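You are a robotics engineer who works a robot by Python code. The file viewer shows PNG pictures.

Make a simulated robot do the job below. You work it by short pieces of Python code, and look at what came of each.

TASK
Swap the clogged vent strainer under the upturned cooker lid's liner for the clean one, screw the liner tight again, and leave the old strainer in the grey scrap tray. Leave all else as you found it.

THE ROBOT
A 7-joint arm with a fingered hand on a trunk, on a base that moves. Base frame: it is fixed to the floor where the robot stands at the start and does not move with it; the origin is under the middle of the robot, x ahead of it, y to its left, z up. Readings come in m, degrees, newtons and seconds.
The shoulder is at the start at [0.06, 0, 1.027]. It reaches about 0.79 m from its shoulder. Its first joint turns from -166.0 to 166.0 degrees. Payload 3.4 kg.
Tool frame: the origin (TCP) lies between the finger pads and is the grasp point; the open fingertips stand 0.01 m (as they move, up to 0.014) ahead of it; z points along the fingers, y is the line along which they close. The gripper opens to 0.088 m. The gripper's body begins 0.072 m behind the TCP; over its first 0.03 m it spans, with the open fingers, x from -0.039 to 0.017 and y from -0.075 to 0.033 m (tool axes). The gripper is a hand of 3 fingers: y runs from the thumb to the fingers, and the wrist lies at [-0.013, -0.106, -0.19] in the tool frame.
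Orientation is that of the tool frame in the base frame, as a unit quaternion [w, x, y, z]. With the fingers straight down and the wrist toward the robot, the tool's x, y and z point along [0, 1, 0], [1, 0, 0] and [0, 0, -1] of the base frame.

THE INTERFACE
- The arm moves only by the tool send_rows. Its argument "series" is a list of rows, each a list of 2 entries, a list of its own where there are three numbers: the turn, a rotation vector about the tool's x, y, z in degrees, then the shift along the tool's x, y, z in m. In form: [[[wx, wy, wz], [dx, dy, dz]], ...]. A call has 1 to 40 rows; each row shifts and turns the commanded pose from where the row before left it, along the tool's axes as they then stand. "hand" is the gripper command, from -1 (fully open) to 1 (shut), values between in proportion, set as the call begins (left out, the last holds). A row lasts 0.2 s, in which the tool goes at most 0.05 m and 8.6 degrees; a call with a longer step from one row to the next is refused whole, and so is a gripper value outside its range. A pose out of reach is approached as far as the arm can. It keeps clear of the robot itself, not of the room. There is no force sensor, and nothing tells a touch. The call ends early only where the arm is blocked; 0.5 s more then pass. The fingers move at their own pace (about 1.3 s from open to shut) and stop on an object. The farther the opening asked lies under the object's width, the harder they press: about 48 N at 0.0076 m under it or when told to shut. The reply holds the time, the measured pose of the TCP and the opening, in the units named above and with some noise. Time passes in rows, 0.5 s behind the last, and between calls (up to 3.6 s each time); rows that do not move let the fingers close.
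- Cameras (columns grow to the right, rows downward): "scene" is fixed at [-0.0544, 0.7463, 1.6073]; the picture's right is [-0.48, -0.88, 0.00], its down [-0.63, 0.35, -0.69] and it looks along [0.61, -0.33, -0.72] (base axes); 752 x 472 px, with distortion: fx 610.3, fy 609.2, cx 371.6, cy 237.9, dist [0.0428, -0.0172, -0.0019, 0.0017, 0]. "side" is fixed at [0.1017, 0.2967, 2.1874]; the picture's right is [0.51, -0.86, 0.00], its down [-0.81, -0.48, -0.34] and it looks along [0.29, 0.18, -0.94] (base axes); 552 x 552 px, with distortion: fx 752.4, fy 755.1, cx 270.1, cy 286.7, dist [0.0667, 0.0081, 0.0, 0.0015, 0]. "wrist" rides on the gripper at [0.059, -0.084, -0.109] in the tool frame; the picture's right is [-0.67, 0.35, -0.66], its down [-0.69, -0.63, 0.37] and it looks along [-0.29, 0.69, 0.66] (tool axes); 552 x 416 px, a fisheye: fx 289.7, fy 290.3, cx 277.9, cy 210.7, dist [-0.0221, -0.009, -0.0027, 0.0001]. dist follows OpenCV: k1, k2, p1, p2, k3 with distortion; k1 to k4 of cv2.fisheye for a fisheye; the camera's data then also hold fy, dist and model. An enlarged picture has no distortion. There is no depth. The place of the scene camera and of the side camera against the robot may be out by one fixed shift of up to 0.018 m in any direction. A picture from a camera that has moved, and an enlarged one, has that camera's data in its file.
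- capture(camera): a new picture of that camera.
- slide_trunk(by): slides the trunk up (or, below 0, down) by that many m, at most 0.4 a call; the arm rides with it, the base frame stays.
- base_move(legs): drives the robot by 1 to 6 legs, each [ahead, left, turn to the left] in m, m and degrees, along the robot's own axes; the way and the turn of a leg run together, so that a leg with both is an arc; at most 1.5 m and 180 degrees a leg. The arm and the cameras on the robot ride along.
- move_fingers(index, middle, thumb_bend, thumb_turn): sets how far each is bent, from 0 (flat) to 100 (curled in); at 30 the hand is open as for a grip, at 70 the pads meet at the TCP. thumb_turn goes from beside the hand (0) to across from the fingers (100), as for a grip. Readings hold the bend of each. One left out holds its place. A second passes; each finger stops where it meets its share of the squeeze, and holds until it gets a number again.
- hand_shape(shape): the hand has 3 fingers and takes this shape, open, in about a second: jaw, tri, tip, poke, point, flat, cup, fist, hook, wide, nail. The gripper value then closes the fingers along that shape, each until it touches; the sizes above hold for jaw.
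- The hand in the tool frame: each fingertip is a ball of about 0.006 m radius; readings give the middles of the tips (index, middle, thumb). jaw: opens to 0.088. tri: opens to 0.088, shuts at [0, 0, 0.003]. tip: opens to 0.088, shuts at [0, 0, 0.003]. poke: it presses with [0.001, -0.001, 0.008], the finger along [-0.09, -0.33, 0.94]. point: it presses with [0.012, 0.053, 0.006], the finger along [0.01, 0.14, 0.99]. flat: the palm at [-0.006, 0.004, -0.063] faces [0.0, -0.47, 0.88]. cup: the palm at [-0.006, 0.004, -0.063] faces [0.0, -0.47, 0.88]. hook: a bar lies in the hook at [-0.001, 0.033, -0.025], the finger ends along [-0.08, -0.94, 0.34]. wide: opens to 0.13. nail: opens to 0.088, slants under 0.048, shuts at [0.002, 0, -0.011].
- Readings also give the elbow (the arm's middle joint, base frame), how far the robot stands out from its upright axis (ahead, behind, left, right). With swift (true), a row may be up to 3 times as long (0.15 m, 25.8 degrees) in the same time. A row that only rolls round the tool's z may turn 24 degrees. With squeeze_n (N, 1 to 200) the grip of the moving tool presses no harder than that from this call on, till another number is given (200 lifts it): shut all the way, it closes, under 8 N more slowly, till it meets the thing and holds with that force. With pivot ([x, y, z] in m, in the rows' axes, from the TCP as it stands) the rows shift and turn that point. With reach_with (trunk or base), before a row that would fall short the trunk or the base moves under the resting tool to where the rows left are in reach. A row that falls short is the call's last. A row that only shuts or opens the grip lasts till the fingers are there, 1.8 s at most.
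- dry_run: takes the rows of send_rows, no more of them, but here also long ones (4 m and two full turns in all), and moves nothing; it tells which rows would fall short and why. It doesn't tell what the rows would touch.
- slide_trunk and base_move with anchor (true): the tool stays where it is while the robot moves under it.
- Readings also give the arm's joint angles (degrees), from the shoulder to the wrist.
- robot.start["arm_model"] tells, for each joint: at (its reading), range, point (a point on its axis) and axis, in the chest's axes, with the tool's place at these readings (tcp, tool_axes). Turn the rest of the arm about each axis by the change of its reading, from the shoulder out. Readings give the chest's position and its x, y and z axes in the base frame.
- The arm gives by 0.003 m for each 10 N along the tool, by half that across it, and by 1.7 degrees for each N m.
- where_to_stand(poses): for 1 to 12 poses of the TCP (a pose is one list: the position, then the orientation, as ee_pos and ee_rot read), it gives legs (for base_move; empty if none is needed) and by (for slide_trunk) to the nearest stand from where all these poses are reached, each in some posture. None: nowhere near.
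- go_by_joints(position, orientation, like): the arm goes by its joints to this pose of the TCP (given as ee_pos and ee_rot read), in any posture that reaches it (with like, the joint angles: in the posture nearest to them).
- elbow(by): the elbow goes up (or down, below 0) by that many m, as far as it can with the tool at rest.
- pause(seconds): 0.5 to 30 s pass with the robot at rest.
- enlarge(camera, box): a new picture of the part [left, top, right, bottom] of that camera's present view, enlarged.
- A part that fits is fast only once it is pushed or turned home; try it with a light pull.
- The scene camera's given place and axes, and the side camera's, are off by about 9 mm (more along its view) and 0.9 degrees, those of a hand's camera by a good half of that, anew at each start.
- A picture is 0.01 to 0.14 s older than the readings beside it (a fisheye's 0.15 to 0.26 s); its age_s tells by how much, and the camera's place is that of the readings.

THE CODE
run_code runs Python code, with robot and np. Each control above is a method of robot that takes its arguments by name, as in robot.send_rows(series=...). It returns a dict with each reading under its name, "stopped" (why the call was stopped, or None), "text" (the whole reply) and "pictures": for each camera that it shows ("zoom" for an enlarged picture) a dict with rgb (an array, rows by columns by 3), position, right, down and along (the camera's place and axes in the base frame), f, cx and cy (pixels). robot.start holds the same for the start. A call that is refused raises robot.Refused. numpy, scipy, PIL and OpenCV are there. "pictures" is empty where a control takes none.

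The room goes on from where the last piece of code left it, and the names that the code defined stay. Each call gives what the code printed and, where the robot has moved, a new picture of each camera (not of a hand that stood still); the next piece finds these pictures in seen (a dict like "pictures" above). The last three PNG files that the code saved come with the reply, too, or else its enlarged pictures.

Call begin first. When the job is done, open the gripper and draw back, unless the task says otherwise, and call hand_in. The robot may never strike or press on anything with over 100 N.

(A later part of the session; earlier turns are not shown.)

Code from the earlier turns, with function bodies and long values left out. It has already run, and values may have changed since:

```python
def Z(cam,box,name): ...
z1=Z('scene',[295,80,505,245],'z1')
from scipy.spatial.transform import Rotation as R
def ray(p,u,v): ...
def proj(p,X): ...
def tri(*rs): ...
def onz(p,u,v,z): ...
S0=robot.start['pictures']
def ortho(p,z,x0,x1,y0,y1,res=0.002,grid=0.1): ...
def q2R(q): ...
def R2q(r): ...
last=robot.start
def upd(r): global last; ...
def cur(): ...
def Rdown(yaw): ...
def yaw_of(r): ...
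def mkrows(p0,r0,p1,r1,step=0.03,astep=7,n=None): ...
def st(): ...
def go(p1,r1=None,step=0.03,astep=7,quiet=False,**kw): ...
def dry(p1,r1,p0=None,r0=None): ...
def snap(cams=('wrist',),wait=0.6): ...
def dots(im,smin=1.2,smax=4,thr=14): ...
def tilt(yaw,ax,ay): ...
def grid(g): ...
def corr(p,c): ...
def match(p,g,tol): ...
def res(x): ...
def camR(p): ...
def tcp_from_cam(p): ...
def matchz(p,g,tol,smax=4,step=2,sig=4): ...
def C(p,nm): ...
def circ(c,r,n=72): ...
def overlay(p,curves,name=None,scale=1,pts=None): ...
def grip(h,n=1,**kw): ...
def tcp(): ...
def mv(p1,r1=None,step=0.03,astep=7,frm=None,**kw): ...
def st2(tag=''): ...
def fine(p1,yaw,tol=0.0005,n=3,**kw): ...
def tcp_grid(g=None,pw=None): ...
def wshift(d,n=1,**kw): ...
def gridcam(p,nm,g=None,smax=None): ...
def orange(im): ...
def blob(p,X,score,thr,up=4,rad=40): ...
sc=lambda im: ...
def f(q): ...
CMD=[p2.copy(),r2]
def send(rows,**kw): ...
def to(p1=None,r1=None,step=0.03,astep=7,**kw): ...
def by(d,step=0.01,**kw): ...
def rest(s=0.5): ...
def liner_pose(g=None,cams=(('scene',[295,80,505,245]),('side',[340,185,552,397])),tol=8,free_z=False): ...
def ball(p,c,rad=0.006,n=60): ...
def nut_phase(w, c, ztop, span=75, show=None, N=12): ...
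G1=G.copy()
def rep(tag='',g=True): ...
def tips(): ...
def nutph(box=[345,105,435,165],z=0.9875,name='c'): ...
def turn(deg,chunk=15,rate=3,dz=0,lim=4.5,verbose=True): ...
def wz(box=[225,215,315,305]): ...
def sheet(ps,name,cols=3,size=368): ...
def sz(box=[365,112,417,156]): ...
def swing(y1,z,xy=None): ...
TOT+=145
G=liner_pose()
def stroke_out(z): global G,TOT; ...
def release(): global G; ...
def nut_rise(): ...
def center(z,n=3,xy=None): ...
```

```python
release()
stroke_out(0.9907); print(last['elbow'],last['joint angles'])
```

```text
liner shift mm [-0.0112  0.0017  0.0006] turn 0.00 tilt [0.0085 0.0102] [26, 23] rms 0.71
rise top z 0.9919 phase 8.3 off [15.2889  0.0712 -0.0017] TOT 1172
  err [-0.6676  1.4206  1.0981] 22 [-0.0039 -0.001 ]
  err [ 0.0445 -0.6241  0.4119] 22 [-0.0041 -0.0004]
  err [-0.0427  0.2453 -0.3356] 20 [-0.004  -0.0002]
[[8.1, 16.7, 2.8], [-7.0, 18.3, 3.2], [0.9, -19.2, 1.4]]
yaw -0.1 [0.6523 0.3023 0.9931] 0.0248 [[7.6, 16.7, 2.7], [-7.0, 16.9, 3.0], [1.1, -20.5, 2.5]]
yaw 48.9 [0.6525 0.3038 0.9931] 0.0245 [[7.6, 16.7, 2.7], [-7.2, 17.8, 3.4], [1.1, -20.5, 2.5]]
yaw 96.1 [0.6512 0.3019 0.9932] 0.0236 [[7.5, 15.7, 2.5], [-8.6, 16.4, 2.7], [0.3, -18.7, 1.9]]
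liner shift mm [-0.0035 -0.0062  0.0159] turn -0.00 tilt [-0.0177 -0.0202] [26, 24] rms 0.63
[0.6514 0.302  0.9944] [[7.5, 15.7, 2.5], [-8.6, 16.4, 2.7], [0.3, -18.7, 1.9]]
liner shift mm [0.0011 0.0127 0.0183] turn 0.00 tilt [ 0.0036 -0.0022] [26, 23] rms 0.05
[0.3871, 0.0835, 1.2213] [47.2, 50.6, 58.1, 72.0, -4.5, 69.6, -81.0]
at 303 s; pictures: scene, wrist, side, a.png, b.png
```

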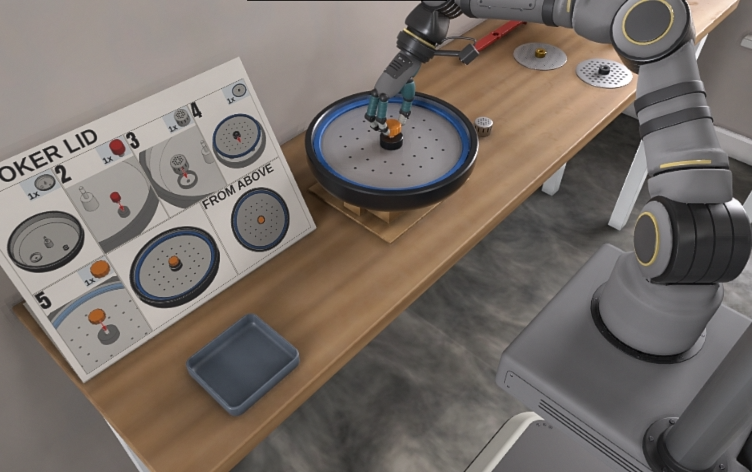

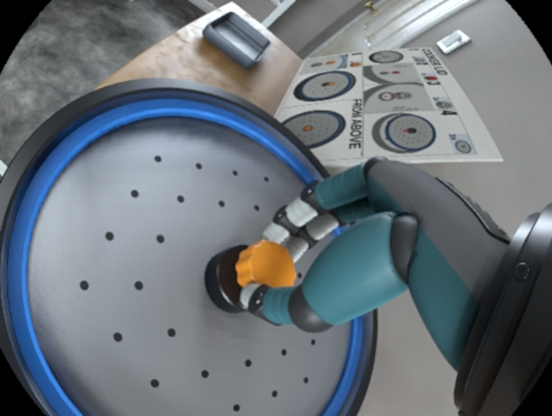

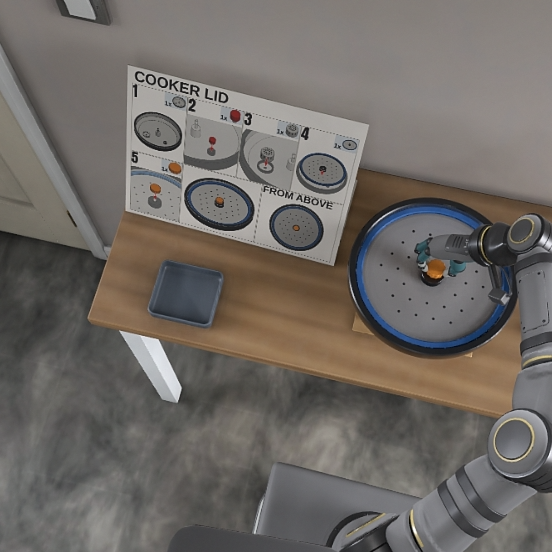

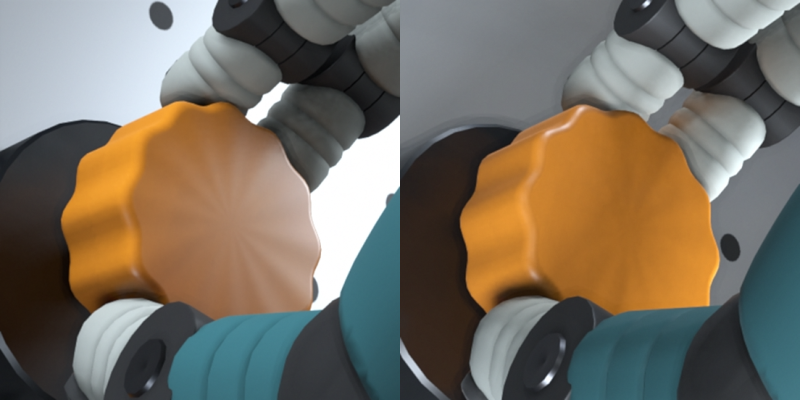

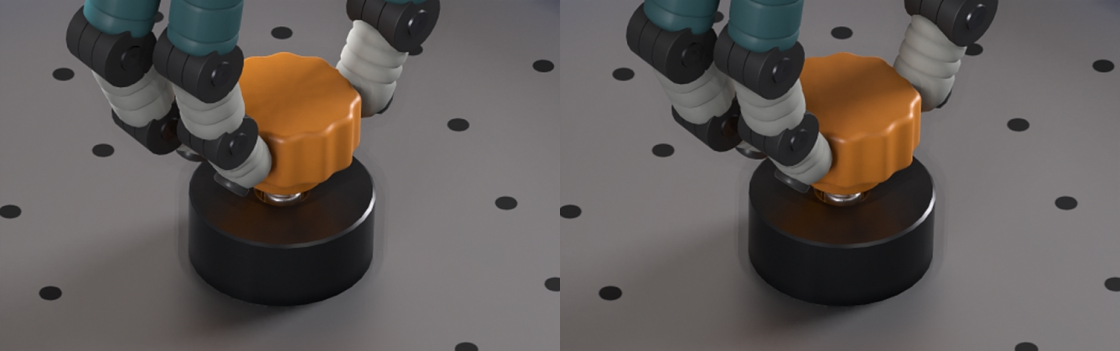

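```python
def toprow(p):
    f=p['rgb'].astype(float); m=((f[...,0]-f[...,2])>70)
    return int(np.argmax(m.sum(1)>25))
def stroke_out(z):
    global G,TOT
    swing(-50,z-0.001); center(z)
    grip(1,n=3,squeeze_n=10); rest(); ps=[wz()]
    ok=turn(145,chunk=49,rate=4,dz=0.0006,verbose=False); ps.append(wz()); TOT+=145; print(tips())
    G=liner_pose(); ps.append(sz())
    by([0,0,0.003],step=0.001); rest(); ps.append(sz())
    sheet(ps[:2],'a',cols=2,size=400); sheet(ps[2:],'b',cols=2,size=560)
    d=toprow(ps[2])-toprow(ps[3]); print('top rows',toprow(ps[2]),toprow(ps[3]))
    return ok,d
zg=0.9907
for i in range(3):
    release(); zg+=0.0005
    ok,d=stroke_out(zg)
    if not ok or d>3: break
```

```text
liner shift mm [ 0.0062  0.0026 -0.0028] turn -0.00 tilt [ 0.0072 -0.0026] [25, 24] rms 0.53
rise top z 0.9924 phase 2.7 off [15.2892 -0.0611 -0.1008] TOT 1317
  err [ 0.6515 -0.6662  1.7639] 20 [0.001  0.0027]
  err [-0.3297  0.6555  0.0946] 22 [0.0007 0.0034]
  err [-0.3187  0.6244  0.1152] 22 [0.0006 0.0033]
[[8.0, 14.9, 4.0], [-7.4, 17.8, 3.7], [1.0, -18.7, 2.7]]
liner shift mm [-0.0598  0.2051  0.0072] turn 0.01 tilt [0.0188 0.0037] [27, 24] rms 0.69
top rows 70 70
liner shift mm [-0.0105 -0.0193 -0.0042] turn -0.02 tilt [-0.0098  0.0113] [25, 23] rms 0.46
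rise top z 0.9928 phase 27.2 off [15.4119 -0.4967  0.213 ] TOT 1462
  err [ 0.2394 -1.3255  1.942 ] 20 [0.0028 0.0025]
  err [ 0.1607 -0.5001 -1.1164] 22 [0.0026 0.003 ]
  err [0.0752 0.335  0.4626] 21 [0.0022 0.0022]
[[7.7, 16.3, 3.2], [-7.0, 17.3, 2.9], [0.8, -20.1, 2.8]]
liner shift mm [ 0.0293 -0.1904 -0.0087] turn 0.00 tilt [-0.0002  0.0011] [28, 23] rms 0.65
top rows 67 61
at 352 s; pictures: scene, wrist, side, a.png, b.png
```

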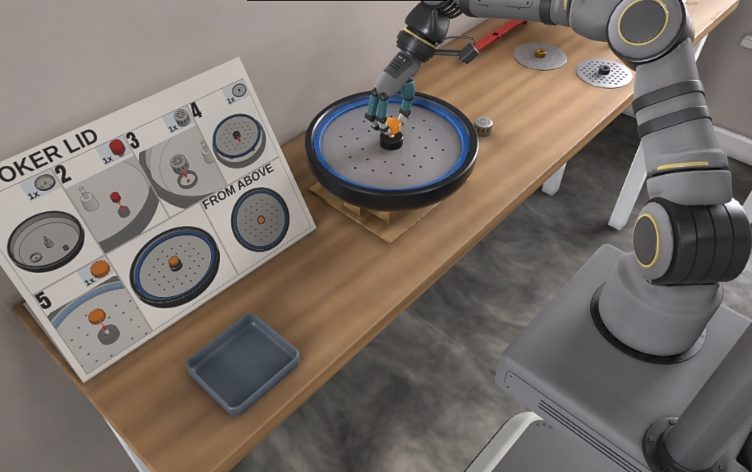

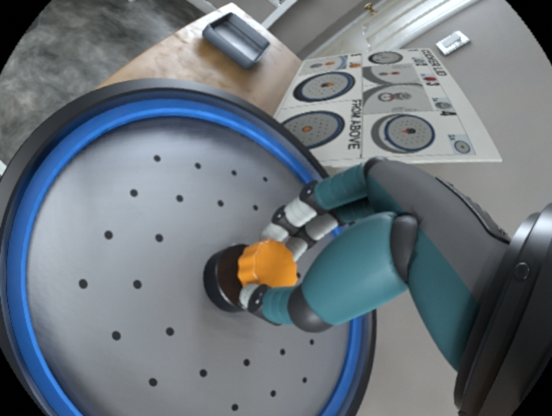

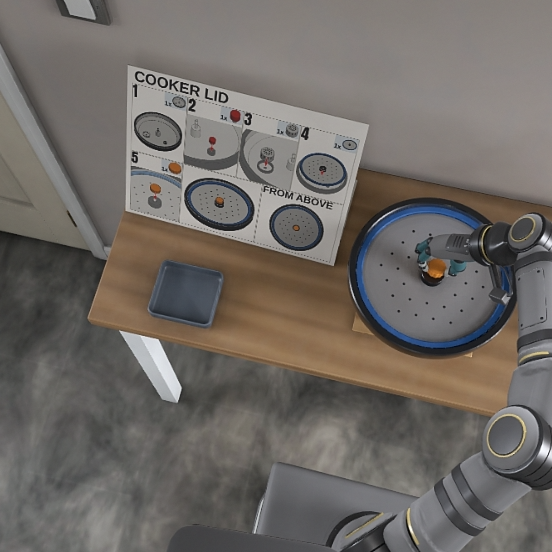

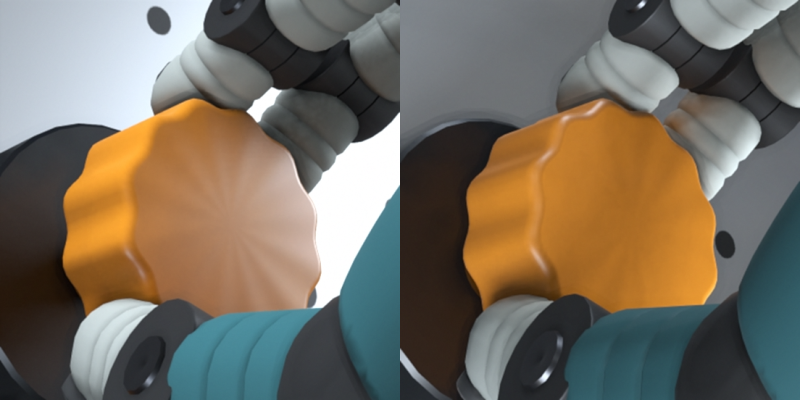

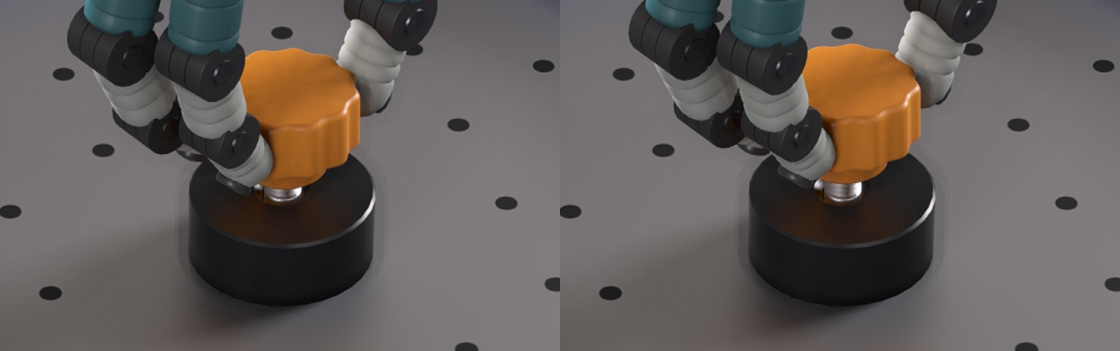

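```python
ps=[]
for i in range(2):
    by([0,0,0.005],step=0.001); rest(); ps.append(sz([360,100,424,156])); liner_pose(); print(cur()[0],tips())
by([0,0,0.015],step=0.003); rest(); ps.append(sz([360,95,424,151])); ps.append(wz([215,205,325,315]))
sheet(ps,'a',cols=2,size=560)
```

```text
liner shift mm [0.013  0.0096 0.028 ] turn 0.01 tilt [-0.0022 -0.0392] [27, 22] rms 0.64
[0.6533 0.3021 1.0001] [[8.0, 15.1, 2.7], [-7.0, 17.3, 2.9], [-0.2, -20.3, 0.9]]
liner shift mm [ 0.0175 -0.0049  0.005 ] turn -0.01 tilt [-0.0137 -0.0175] [26, 23] rms 0.65
[0.6538 0.3012 1.006 ] [[6.3, 14.8, 3.2], [-6.9, 15.4, 1.3], [-0.2, -20.3, 0.9]]
at 357 s; pictures: scene, wrist, side, a.png
```

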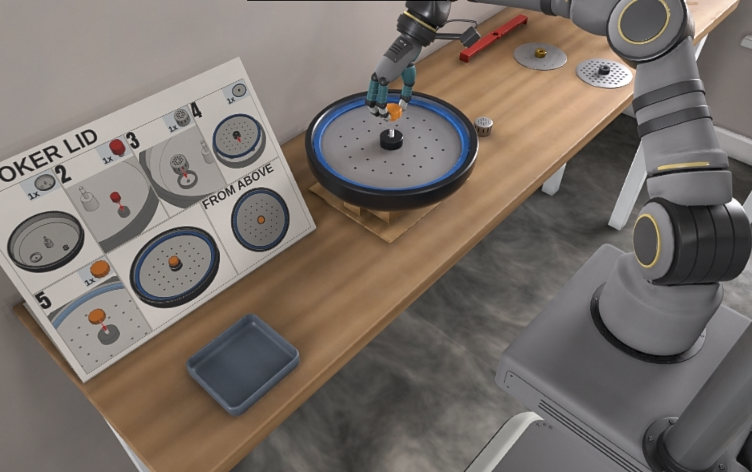

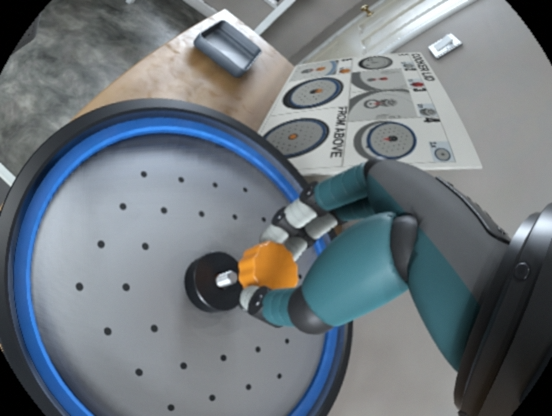

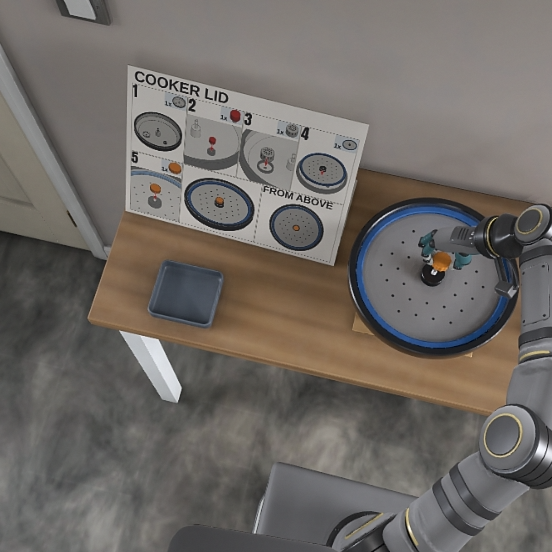

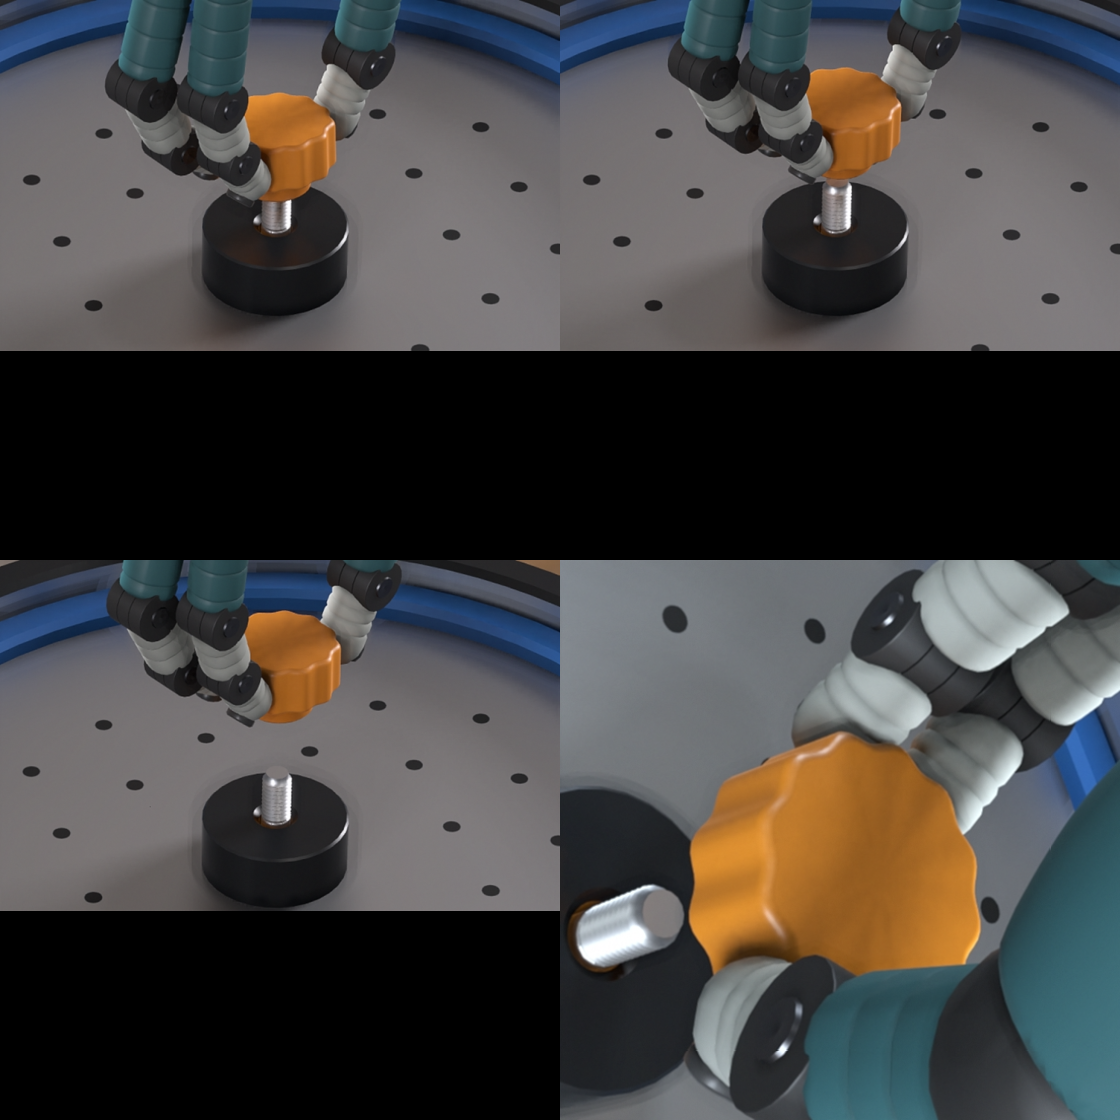

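```python
G=liner_pose(); G_before=G.copy()
to([0.65,0.30,1.06],95,step=0.015)
to([0.56,0.40,1.06],55,step=0.02,astep=6)
to([0.48,0.50,1.0],45,step=0.02,astep=6)
to([0.48,0.50,0.93],45,step=0.015); rest(); rep(g=False); print(tips(),last['elbow'],last['joint angles'])
za=C(Z('scene',[280,170,400,250],'a'),'scene'); zb=C(Z('side',[300,240,400,340],'b'),'side')
zs_stud=C(robot.enlarge(camera='scene',box=[365,112,417,156])['pictures']['zoom'],'scene')
```

```text
liner shift mm [0.007  0.0057 0.0166] turn -0.00 tilt [-0.0059 -0.0218] [28, 25] rms 0.56
 t366 cmd [0.48 0.5  0.93] 45.0 meas [0.4749 0.4956 0.931 ] yaw 46.5 z[-0.0049  0.0011] w 0.0205
[[7.3, 15.6, 4.5], [-7.6, 16.3, 3.3], [-0.3, -19.1, 2.5]] [0.2736, 0.2039, 1.3123] [3.4, 14.2, 35.7, 122.7, -43.9, 11.5, 40.6]
at 366 s; pictures: scene, wrist, side, a.png, b.png
```

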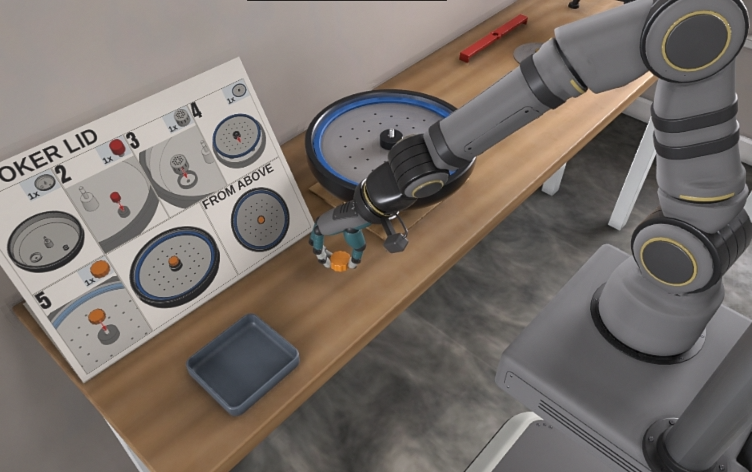

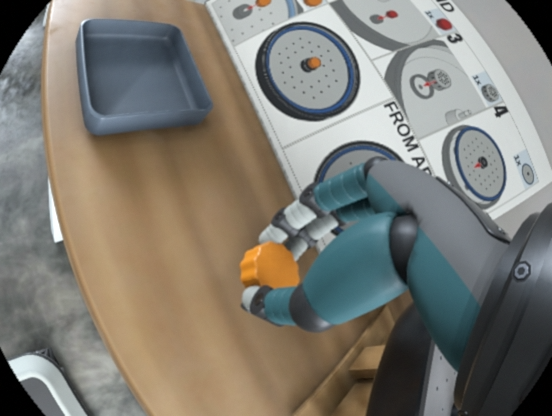

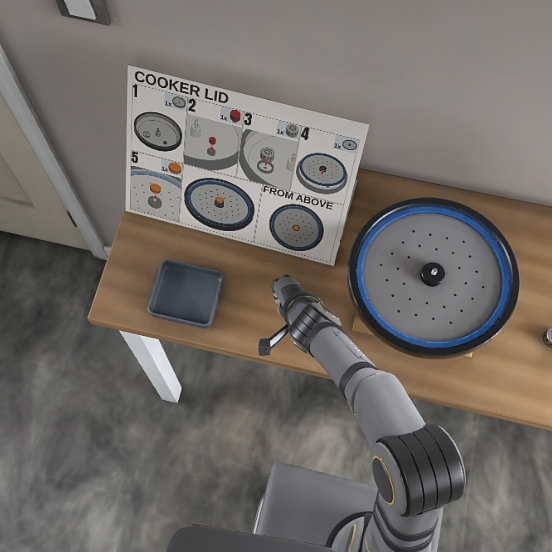

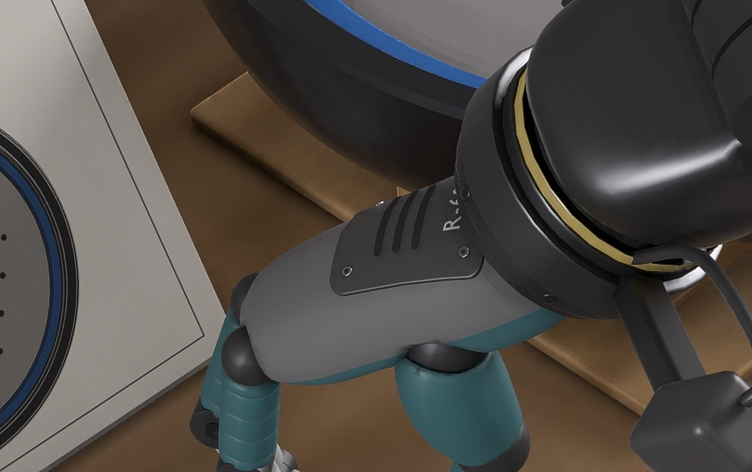

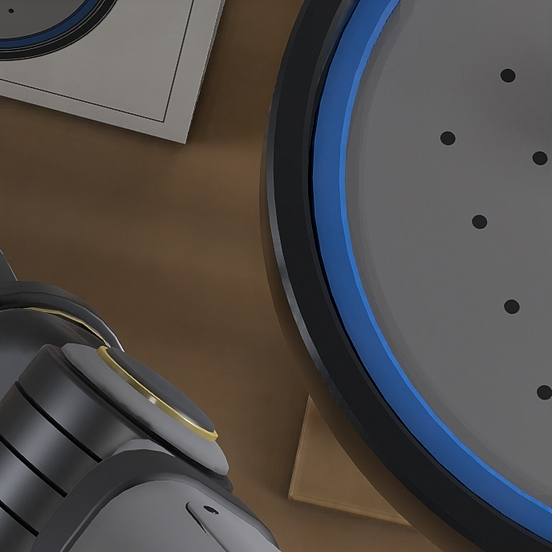

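```python
def sync(n=1):
    p,r=tcp(); p2,r2=cur(); CMD[0]=(p+p2)/2; CMD[1]=R.concatenate([r,r2]).mean()
sync()
z1c=C(z1,'scene')
print('card frame',tri(ray(za,204,336),ray(zb,165,122)))
print('card corner',tri(ray(z1c,136.5,421.5),ray(zb,186,143)))
print('board corner',tri(ray(z1c,350,462),ray(zb,289,497)), onz(z1c,350,467,0.852))
za=C(Z('scene',[305,235,375,290],'a'),'scene')
zb=C(Z('wrist',[60,0,260,200],'b'),'wrist')
zc=C(Z('scene',[180,305,310,420],'c'),'scene')
```

```text
card frame (array([0.6167, 0.4822, 0.8643]), [2.8045366026276813e-05, 2.804536602637461e-05])
card corner (array([0.6157, 0.4727, 0.8589]), [1.757769574304588e-05, 1.7577695742964293e-05])
board corner (array([0.5199, 0.3793, 0.8619]), [0.00027935148880287475, 0.00027935148880282667]) [0.5245 0.3765 0.852 ]
at 366 s; pictures: a.png, b.png, c.png
```

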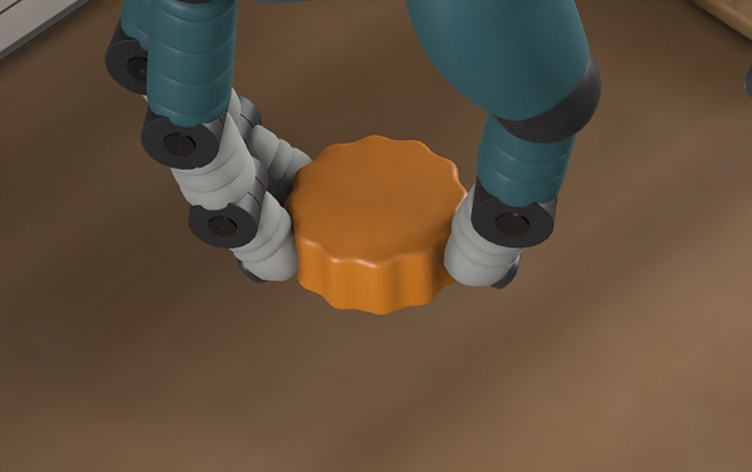

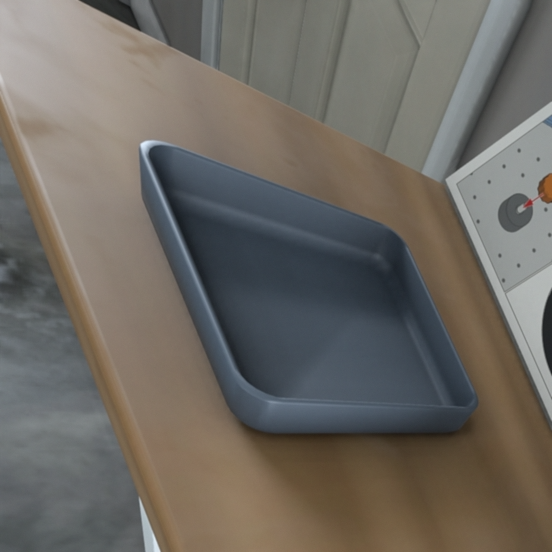

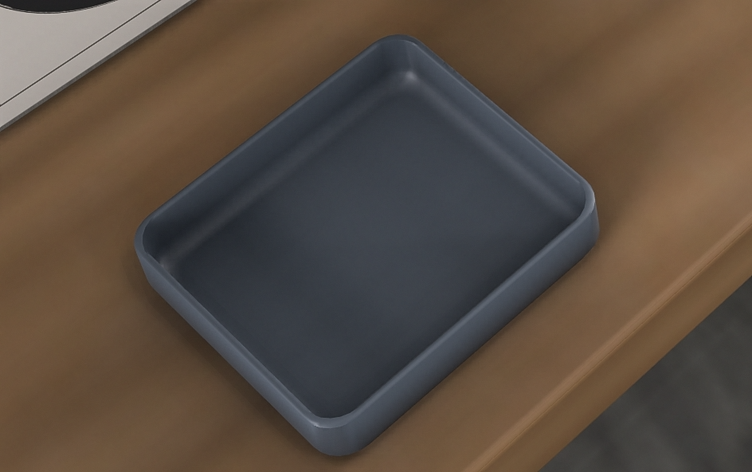

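```python
to([0.478,0.498,0.885],45,step=0.008); rest(); rep(g=False); sync()
to([0.478,0.498,0.8765],45,step=0.002); rest(); rep(g=False); print(tips())
u=proj(C(S0['scene'],'scene'),[0.478,0.498,0.868])[0]; bx=[int(u[0]-30),int(u[1]-22),int(u[0]+30),int(u[1]+18)]
ps=[sz(bx),wz([215,205,325,315])]
by([0,0,-0.0015],step=0.0005); rest(); rep(g=False); print(tips())
ps+= [sz(bx),wz([215,205,325,315])]
sheet([ps[0],ps[2]],'a',cols=2,size=560); sheet([ps[1],ps[3]],'b',cols=2,size=500)
```

```text
t368 cmd [0.478 0.498 0.885] 45.0 meas [0.4794 0.4976 0.8859] yaw 45.0 z[ 0.0021 -0.0035] w 0.021
 t370 cmd [0.478  0.498  0.8765] 45.0 meas [0.4779 0.4986 0.8755] yaw 45.1 z[-0.0001  0.0046] w 0.0213
[[7.3, 15.6, 4.5], [-7.6, 16.3, 3.3], [-0.1, -19.5, 2.5]]
 t371 cmd [0.478 0.498 0.875] 45.0 meas [0.4778 0.4988 0.8752] yaw 45.1 z[0.0002 0.0049] w 0.0215
[[7.3, 15.6, 4.5], [-7.6, 16.3, 3.3], [-0.1, -19.5, 2.5]]
at 371 s; pictures: scene, wrist, side, a.png, b.png
```

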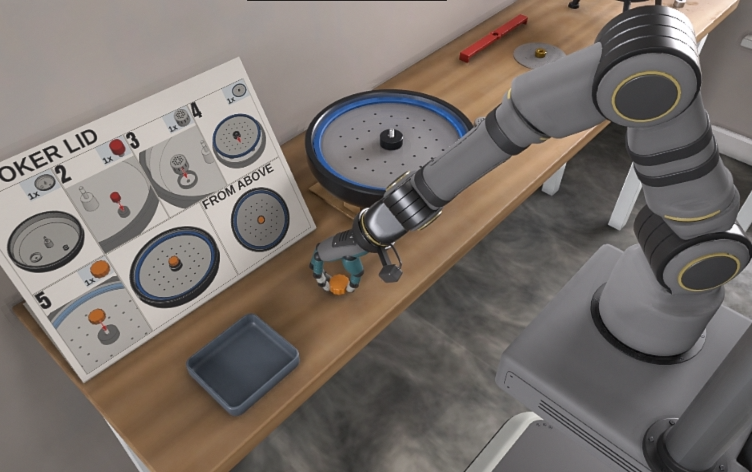

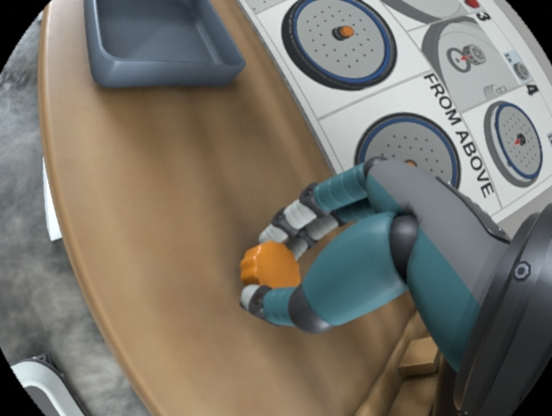

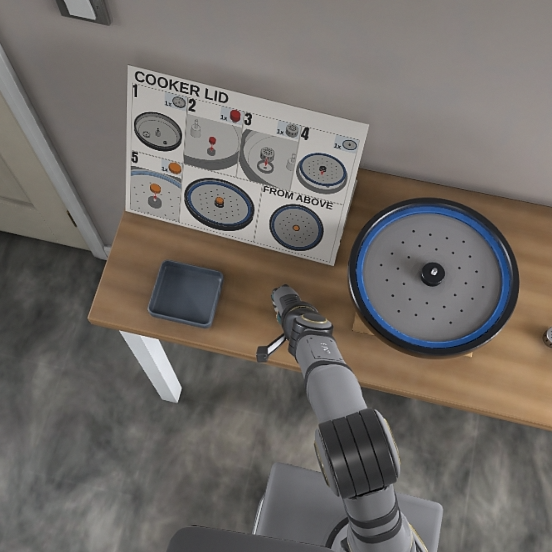

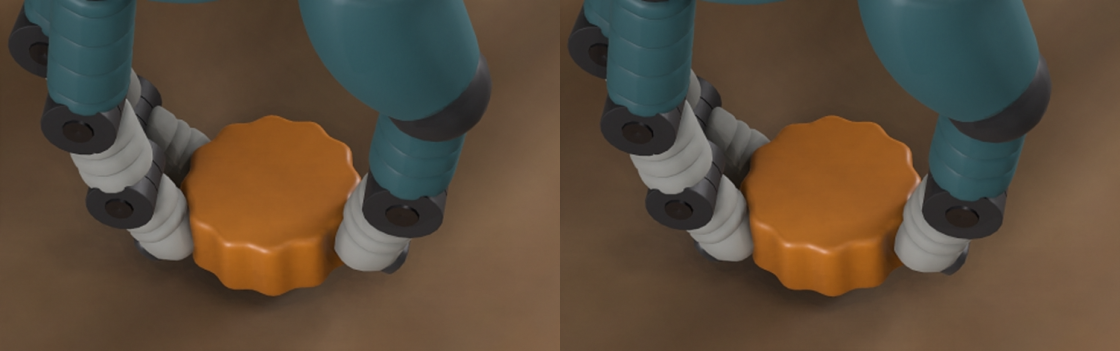

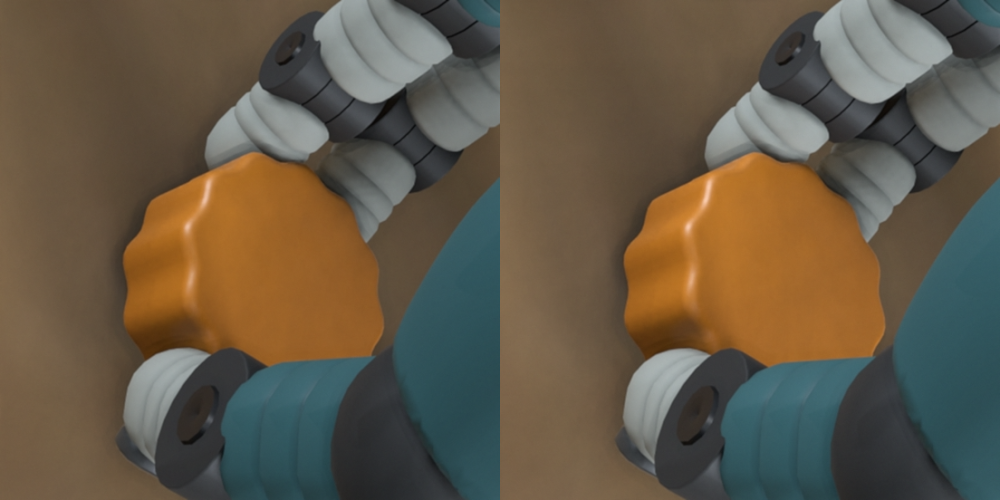

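```python
grip(0.2,n=2); grip(-0.1,n=2); rest()
ps=[sz(bx)]
by([0,0,0.05],step=0.008); rest(); ps.append(sz(bx))
zw=C(Z('wrist',[150,220,270,340],'b'),'wrist')
sheet(ps,'a',cols=2,size=560)
NUTVIEWS=[C(ps[1],'scene'),zw]
```

```text
at 376 s; pictures: scene, wrist, side, b.png, a.png
```

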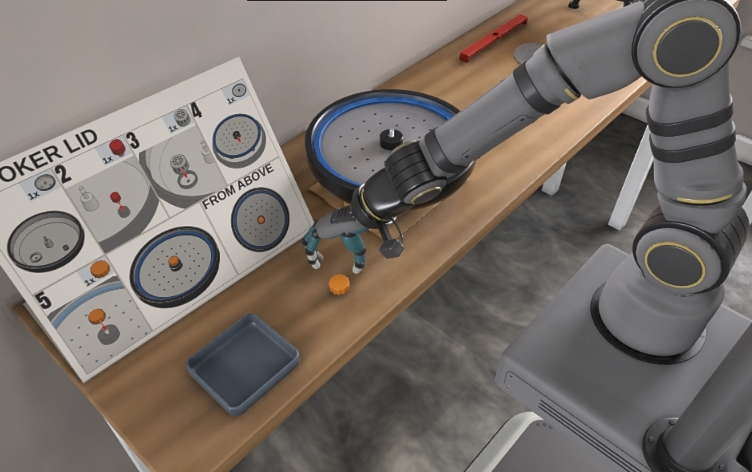

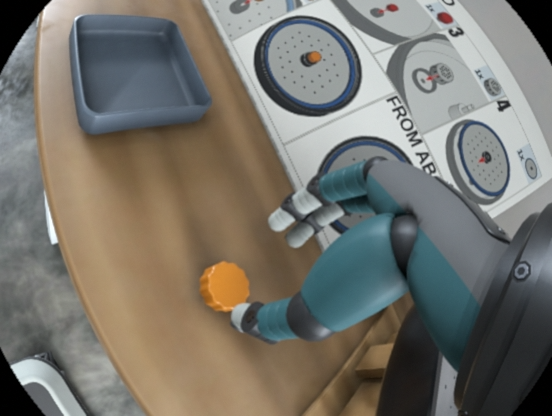

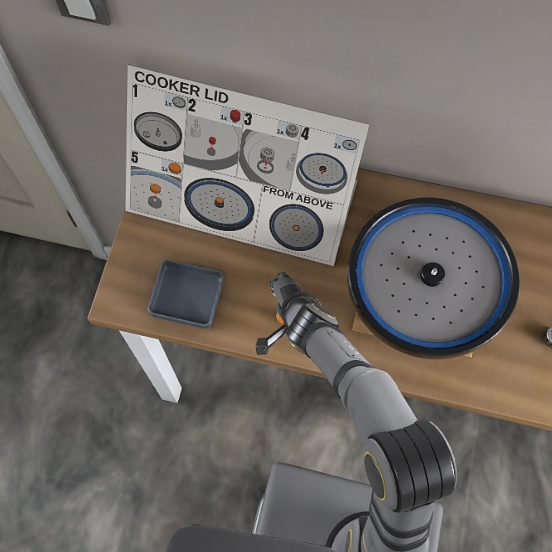

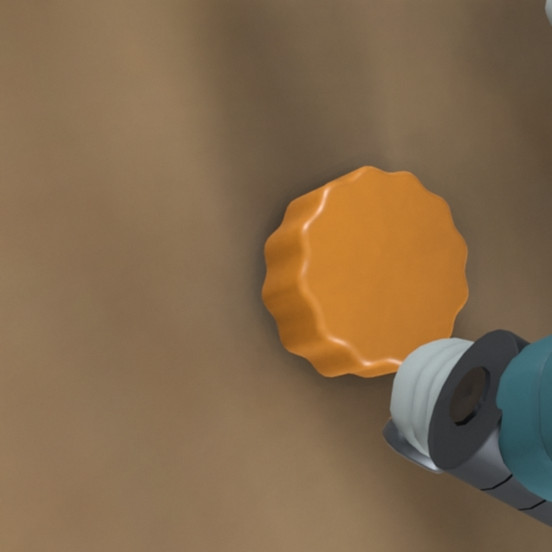

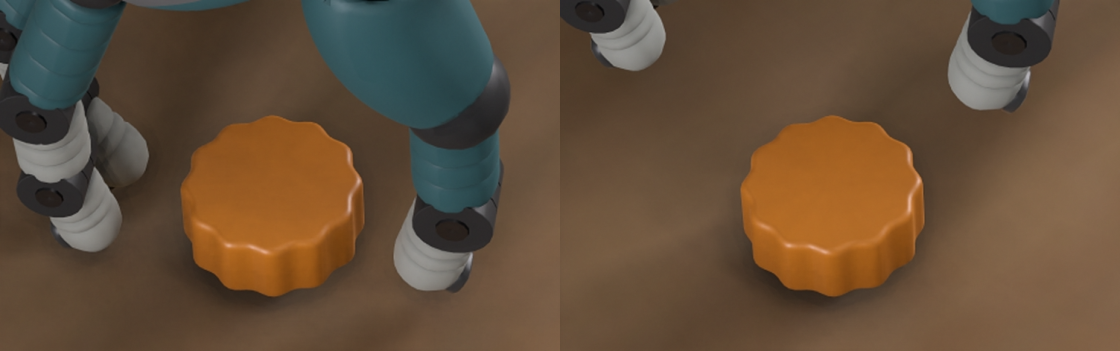

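```python
sync(); to([0.48,0.48,1.05],40)
to([0.60,0.12,1.05],10,step=0.035)
sync(); to([0.66,0.03,0.97],0); rest()
SV=[snap(('wrist',))]; za=C(Z('wrist',[110,140,270,300],'a'),'wrist')
to([0.62,-0.12,1.02],-20); rest()
SV.append(snap(('wrist','scene','side')))
cs=[circ([0.695,0.059,0.884],0.017),circ([0.870,-0.246,0.857],0.061),circ([0.738,-0.321,0.857],0.062),circ([0.685,-0.112,0.857],0.135,300),np.linspace([0.4011,0.4346,0.856],[0.5726+0.06,-0.1485-0.2,0.856],200)]
overlay(C(SV[1]['wrist'],'wrist'),cs,'b',2);overlay(C(SV[0]['wrist'],'wrist'),cs,'c',2);
```

```text
at 387 s; pictures: scene, wrist, side, a.png, b.png, c.png
```

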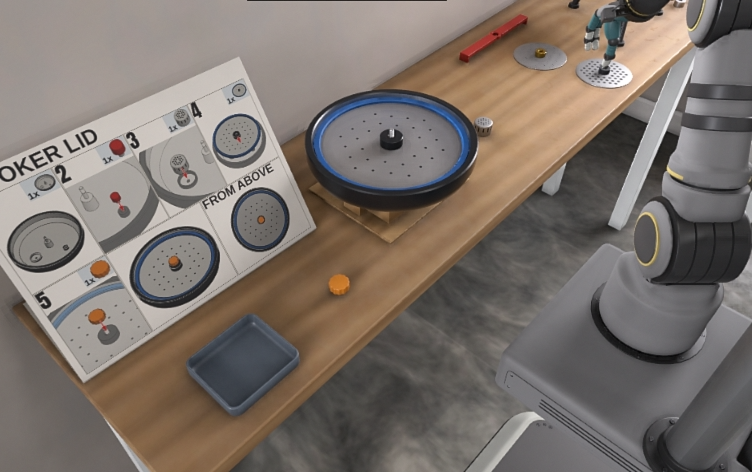

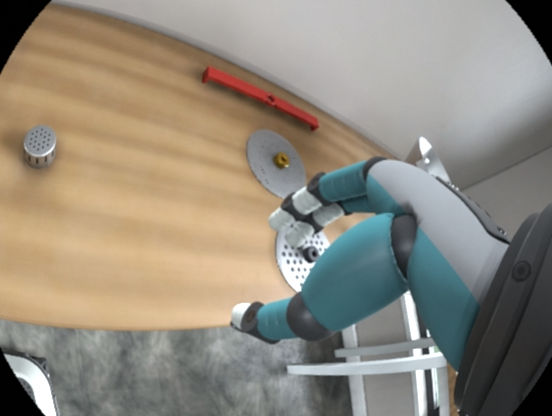

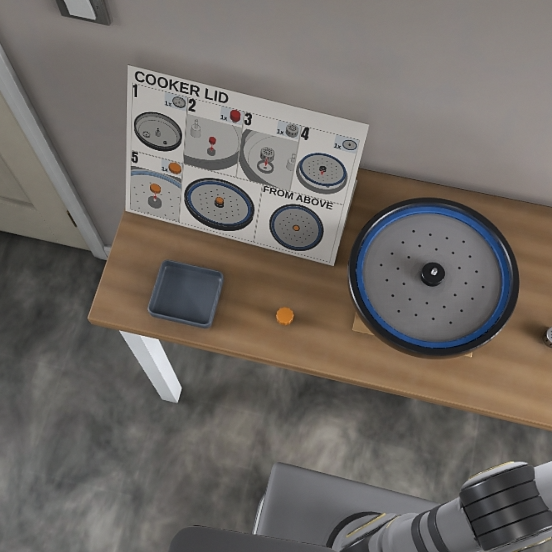

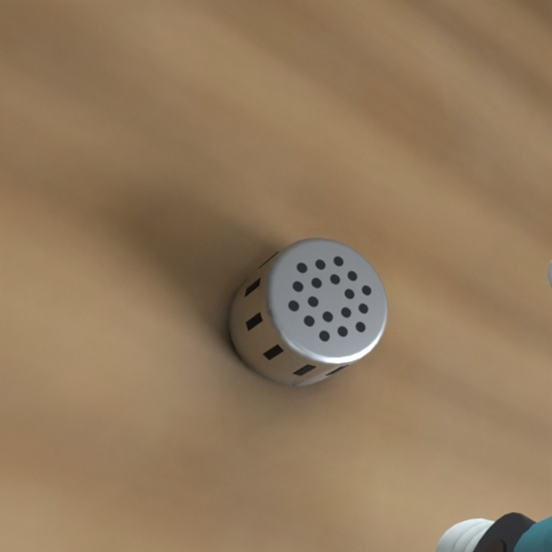

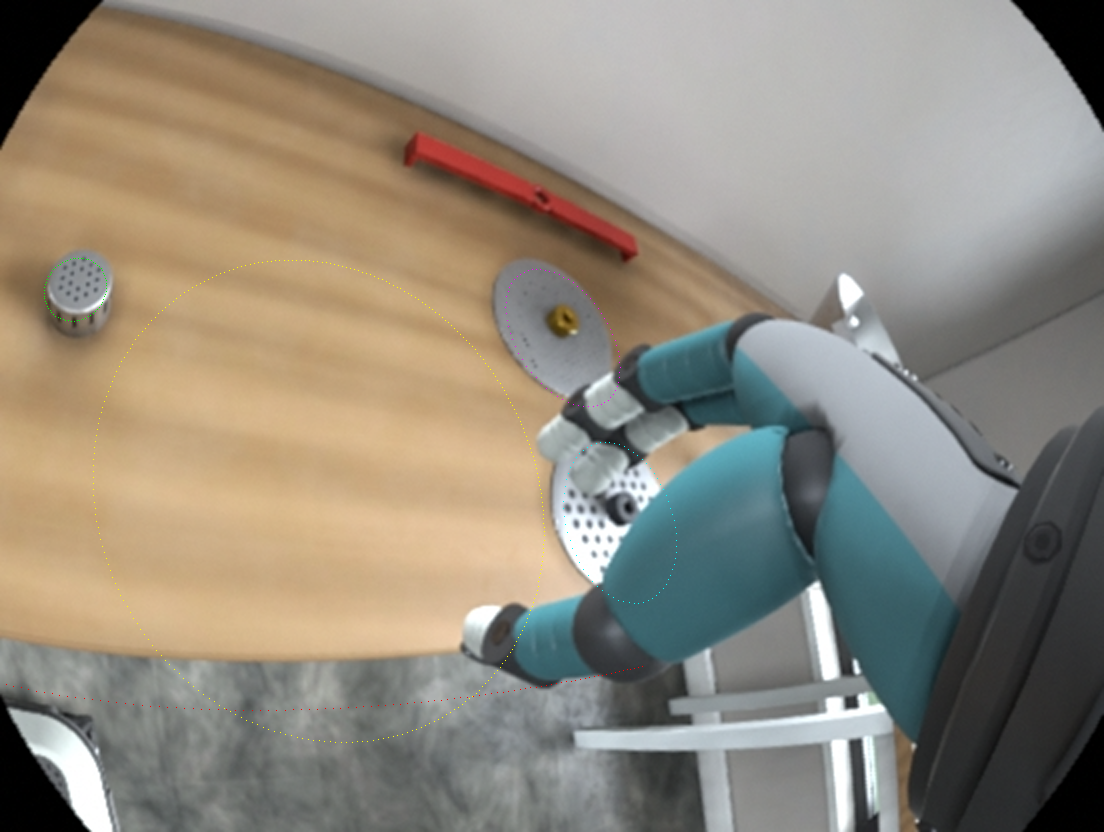

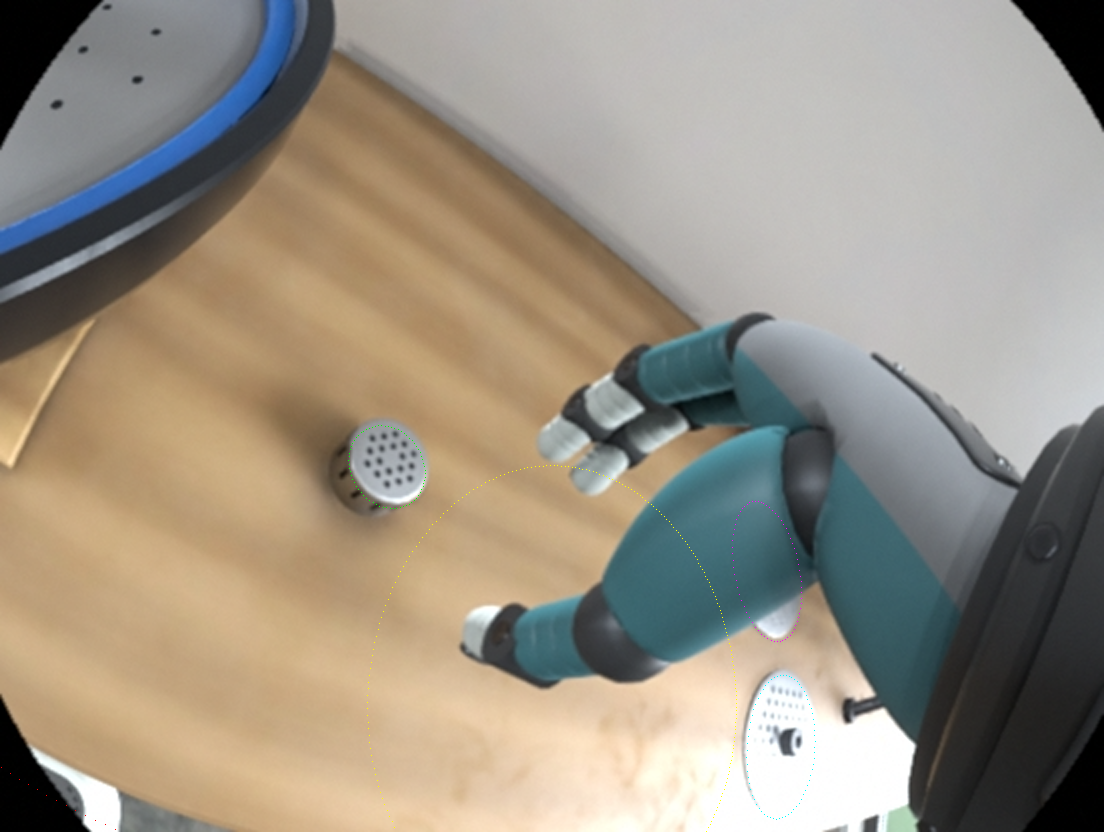

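```python
w=C(SV[1]['wrist'],'wrist')
print([onz(w,u/2,v/2,0.856) for u,v in [(30,640),(250,659),(450,653)]])
zb=C(Z('scene',[460,110,508,140],'b'),'scene')
zc=C(Z('wrist',[10,115,70,175],'c'),'wrist')
def holes_center(p,X,r=0.0125,smax=7):
    D=dots(p['rgb'],smax=smax); P=np.array([onz(p,u,v,X[2]) for u,v in D])
    c=np.array(X[:2])
    for i in range(4):
        k=np.linalg.norm(P[:,:2]-c,axis=1)<r; c=P[k,:2].mean(0)
    return proj(p,[c[0],c[1],X[2]])[0],int(k.sum())
X=np.array([0.696,0.06,0.884]); rs=[]
for p in [za,zb,zc]:
    u,n=holes_center(p,X); print(u,n); rs.append(ray(p,*u))
print(tri(*rs))
zn=C(robot.enlarge(camera='side',box=[255,286,315,346])['pictures']['zoom'],'side'); NUTVIEWS.append(zn)
```

```text
[array([0.5472, 0.0169, 0.856 ]), array([ 0.5802, -0.0875,  0.856 ]), array([ 0.6125, -0.1927,  0.856 ])]
[331.0432 297.362 ] 18
[367.2424 181.2206] 18
[324.5445 277.9999] 18
(array([0.6972, 0.0584, 0.8854]), [0.0011652793904625518, 0.0028826718749656254, 0.002172646313588135])
at 387 s; pictures: b.png, c.png
```

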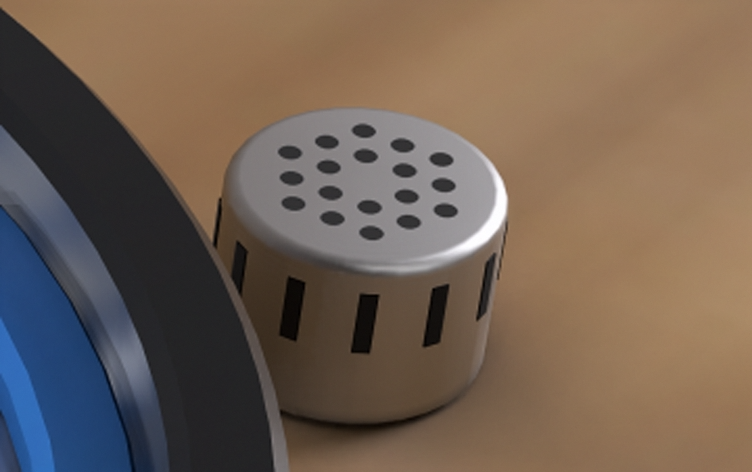

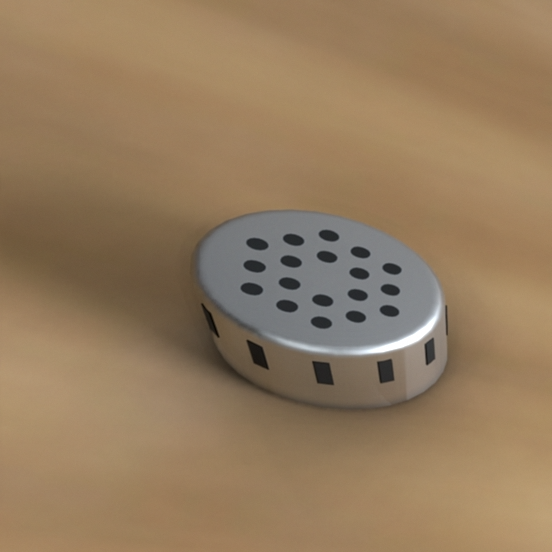

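```python
print(tri(rs[0],rs[2]), [onz(p,*holes_center(p,X)[0],0.885) for p in (za,zb,zc)])
sync(); grip(-0.25)
to([0.697,0.06,0.97],15); sync(); to([0.697,0.06,0.925],15,step=0.01); rest(); rep(g=False)
def wzoom_at(X,half=45):
    pw=C(robot.capture(camera='wrist')['pictures']['wrist'],'wrist'); u=proj(pw,X)[0]
    return robot.enlarge(camera='wrist',box=[int(u[0]-half),int(u[1]-half),int(u[0]+half),int(u[1]+half)])['pictures']['zoom']
def fzoom_at(nm,X,half=30):
    u=proj(C(S0[nm],nm),X)[0]; hx=half*(1.593 if nm=='scene' else 1)
    H,W=S0[nm]['rgb'].shape[:2]
    return C(robot.enlarge(camera=nm,box=[int(max(0,u[0]-hx)),int(max(0,u[1]-half)),int(min(W,u[0]+hx)),int(min(H,u[1]+half))])['pictures']['zoom'],nm)
zr=wzoom_at([0.697,0.06,0.885]); zd=C(zr,'wrist')
u,n=holes_center(zd,[0.697,0.06,0.885],smax=9); print(u,n); P=onz(zd,*u,0.885); print(P, tri(ray(zd,*u),rs[0],rs[2]))
p,r=tcp_from_cam(zr); print('in tool',r.inv().apply(P-p))
overlay(zd,[circ(P,0.017,150),circ(P-[0,0,0.029],0.017,150)],'a',1.5);
```

```text
(array([0.6994, 0.0593, 0.8841]), [0.0008275790580460654, 0.0008275790580459659]) [array([0.6979, 0.0594, 0.885 ]), array([0.6941, 0.0579, 0.885 ]), array([0.6999, 0.0592, 0.885 ])]
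 t391 cmd [0.697 0.06  0.925] 15.0 meas [0.6979 0.0603 0.9245] yaw 14.7 z[ 0.0003 -0.0014] w 0.056
[307.5863 241.2569] 18
[0.6991 0.0602 0.885 ] (array([0.6999, 0.0595, 0.8834]), [0.0003541625058068419, 0.0009863185580396, 0.0007268049863047642])
in tool [0.0003 0.0001 0.0395]
at 391 s; pictures: scene, wrist, side, a.png
```

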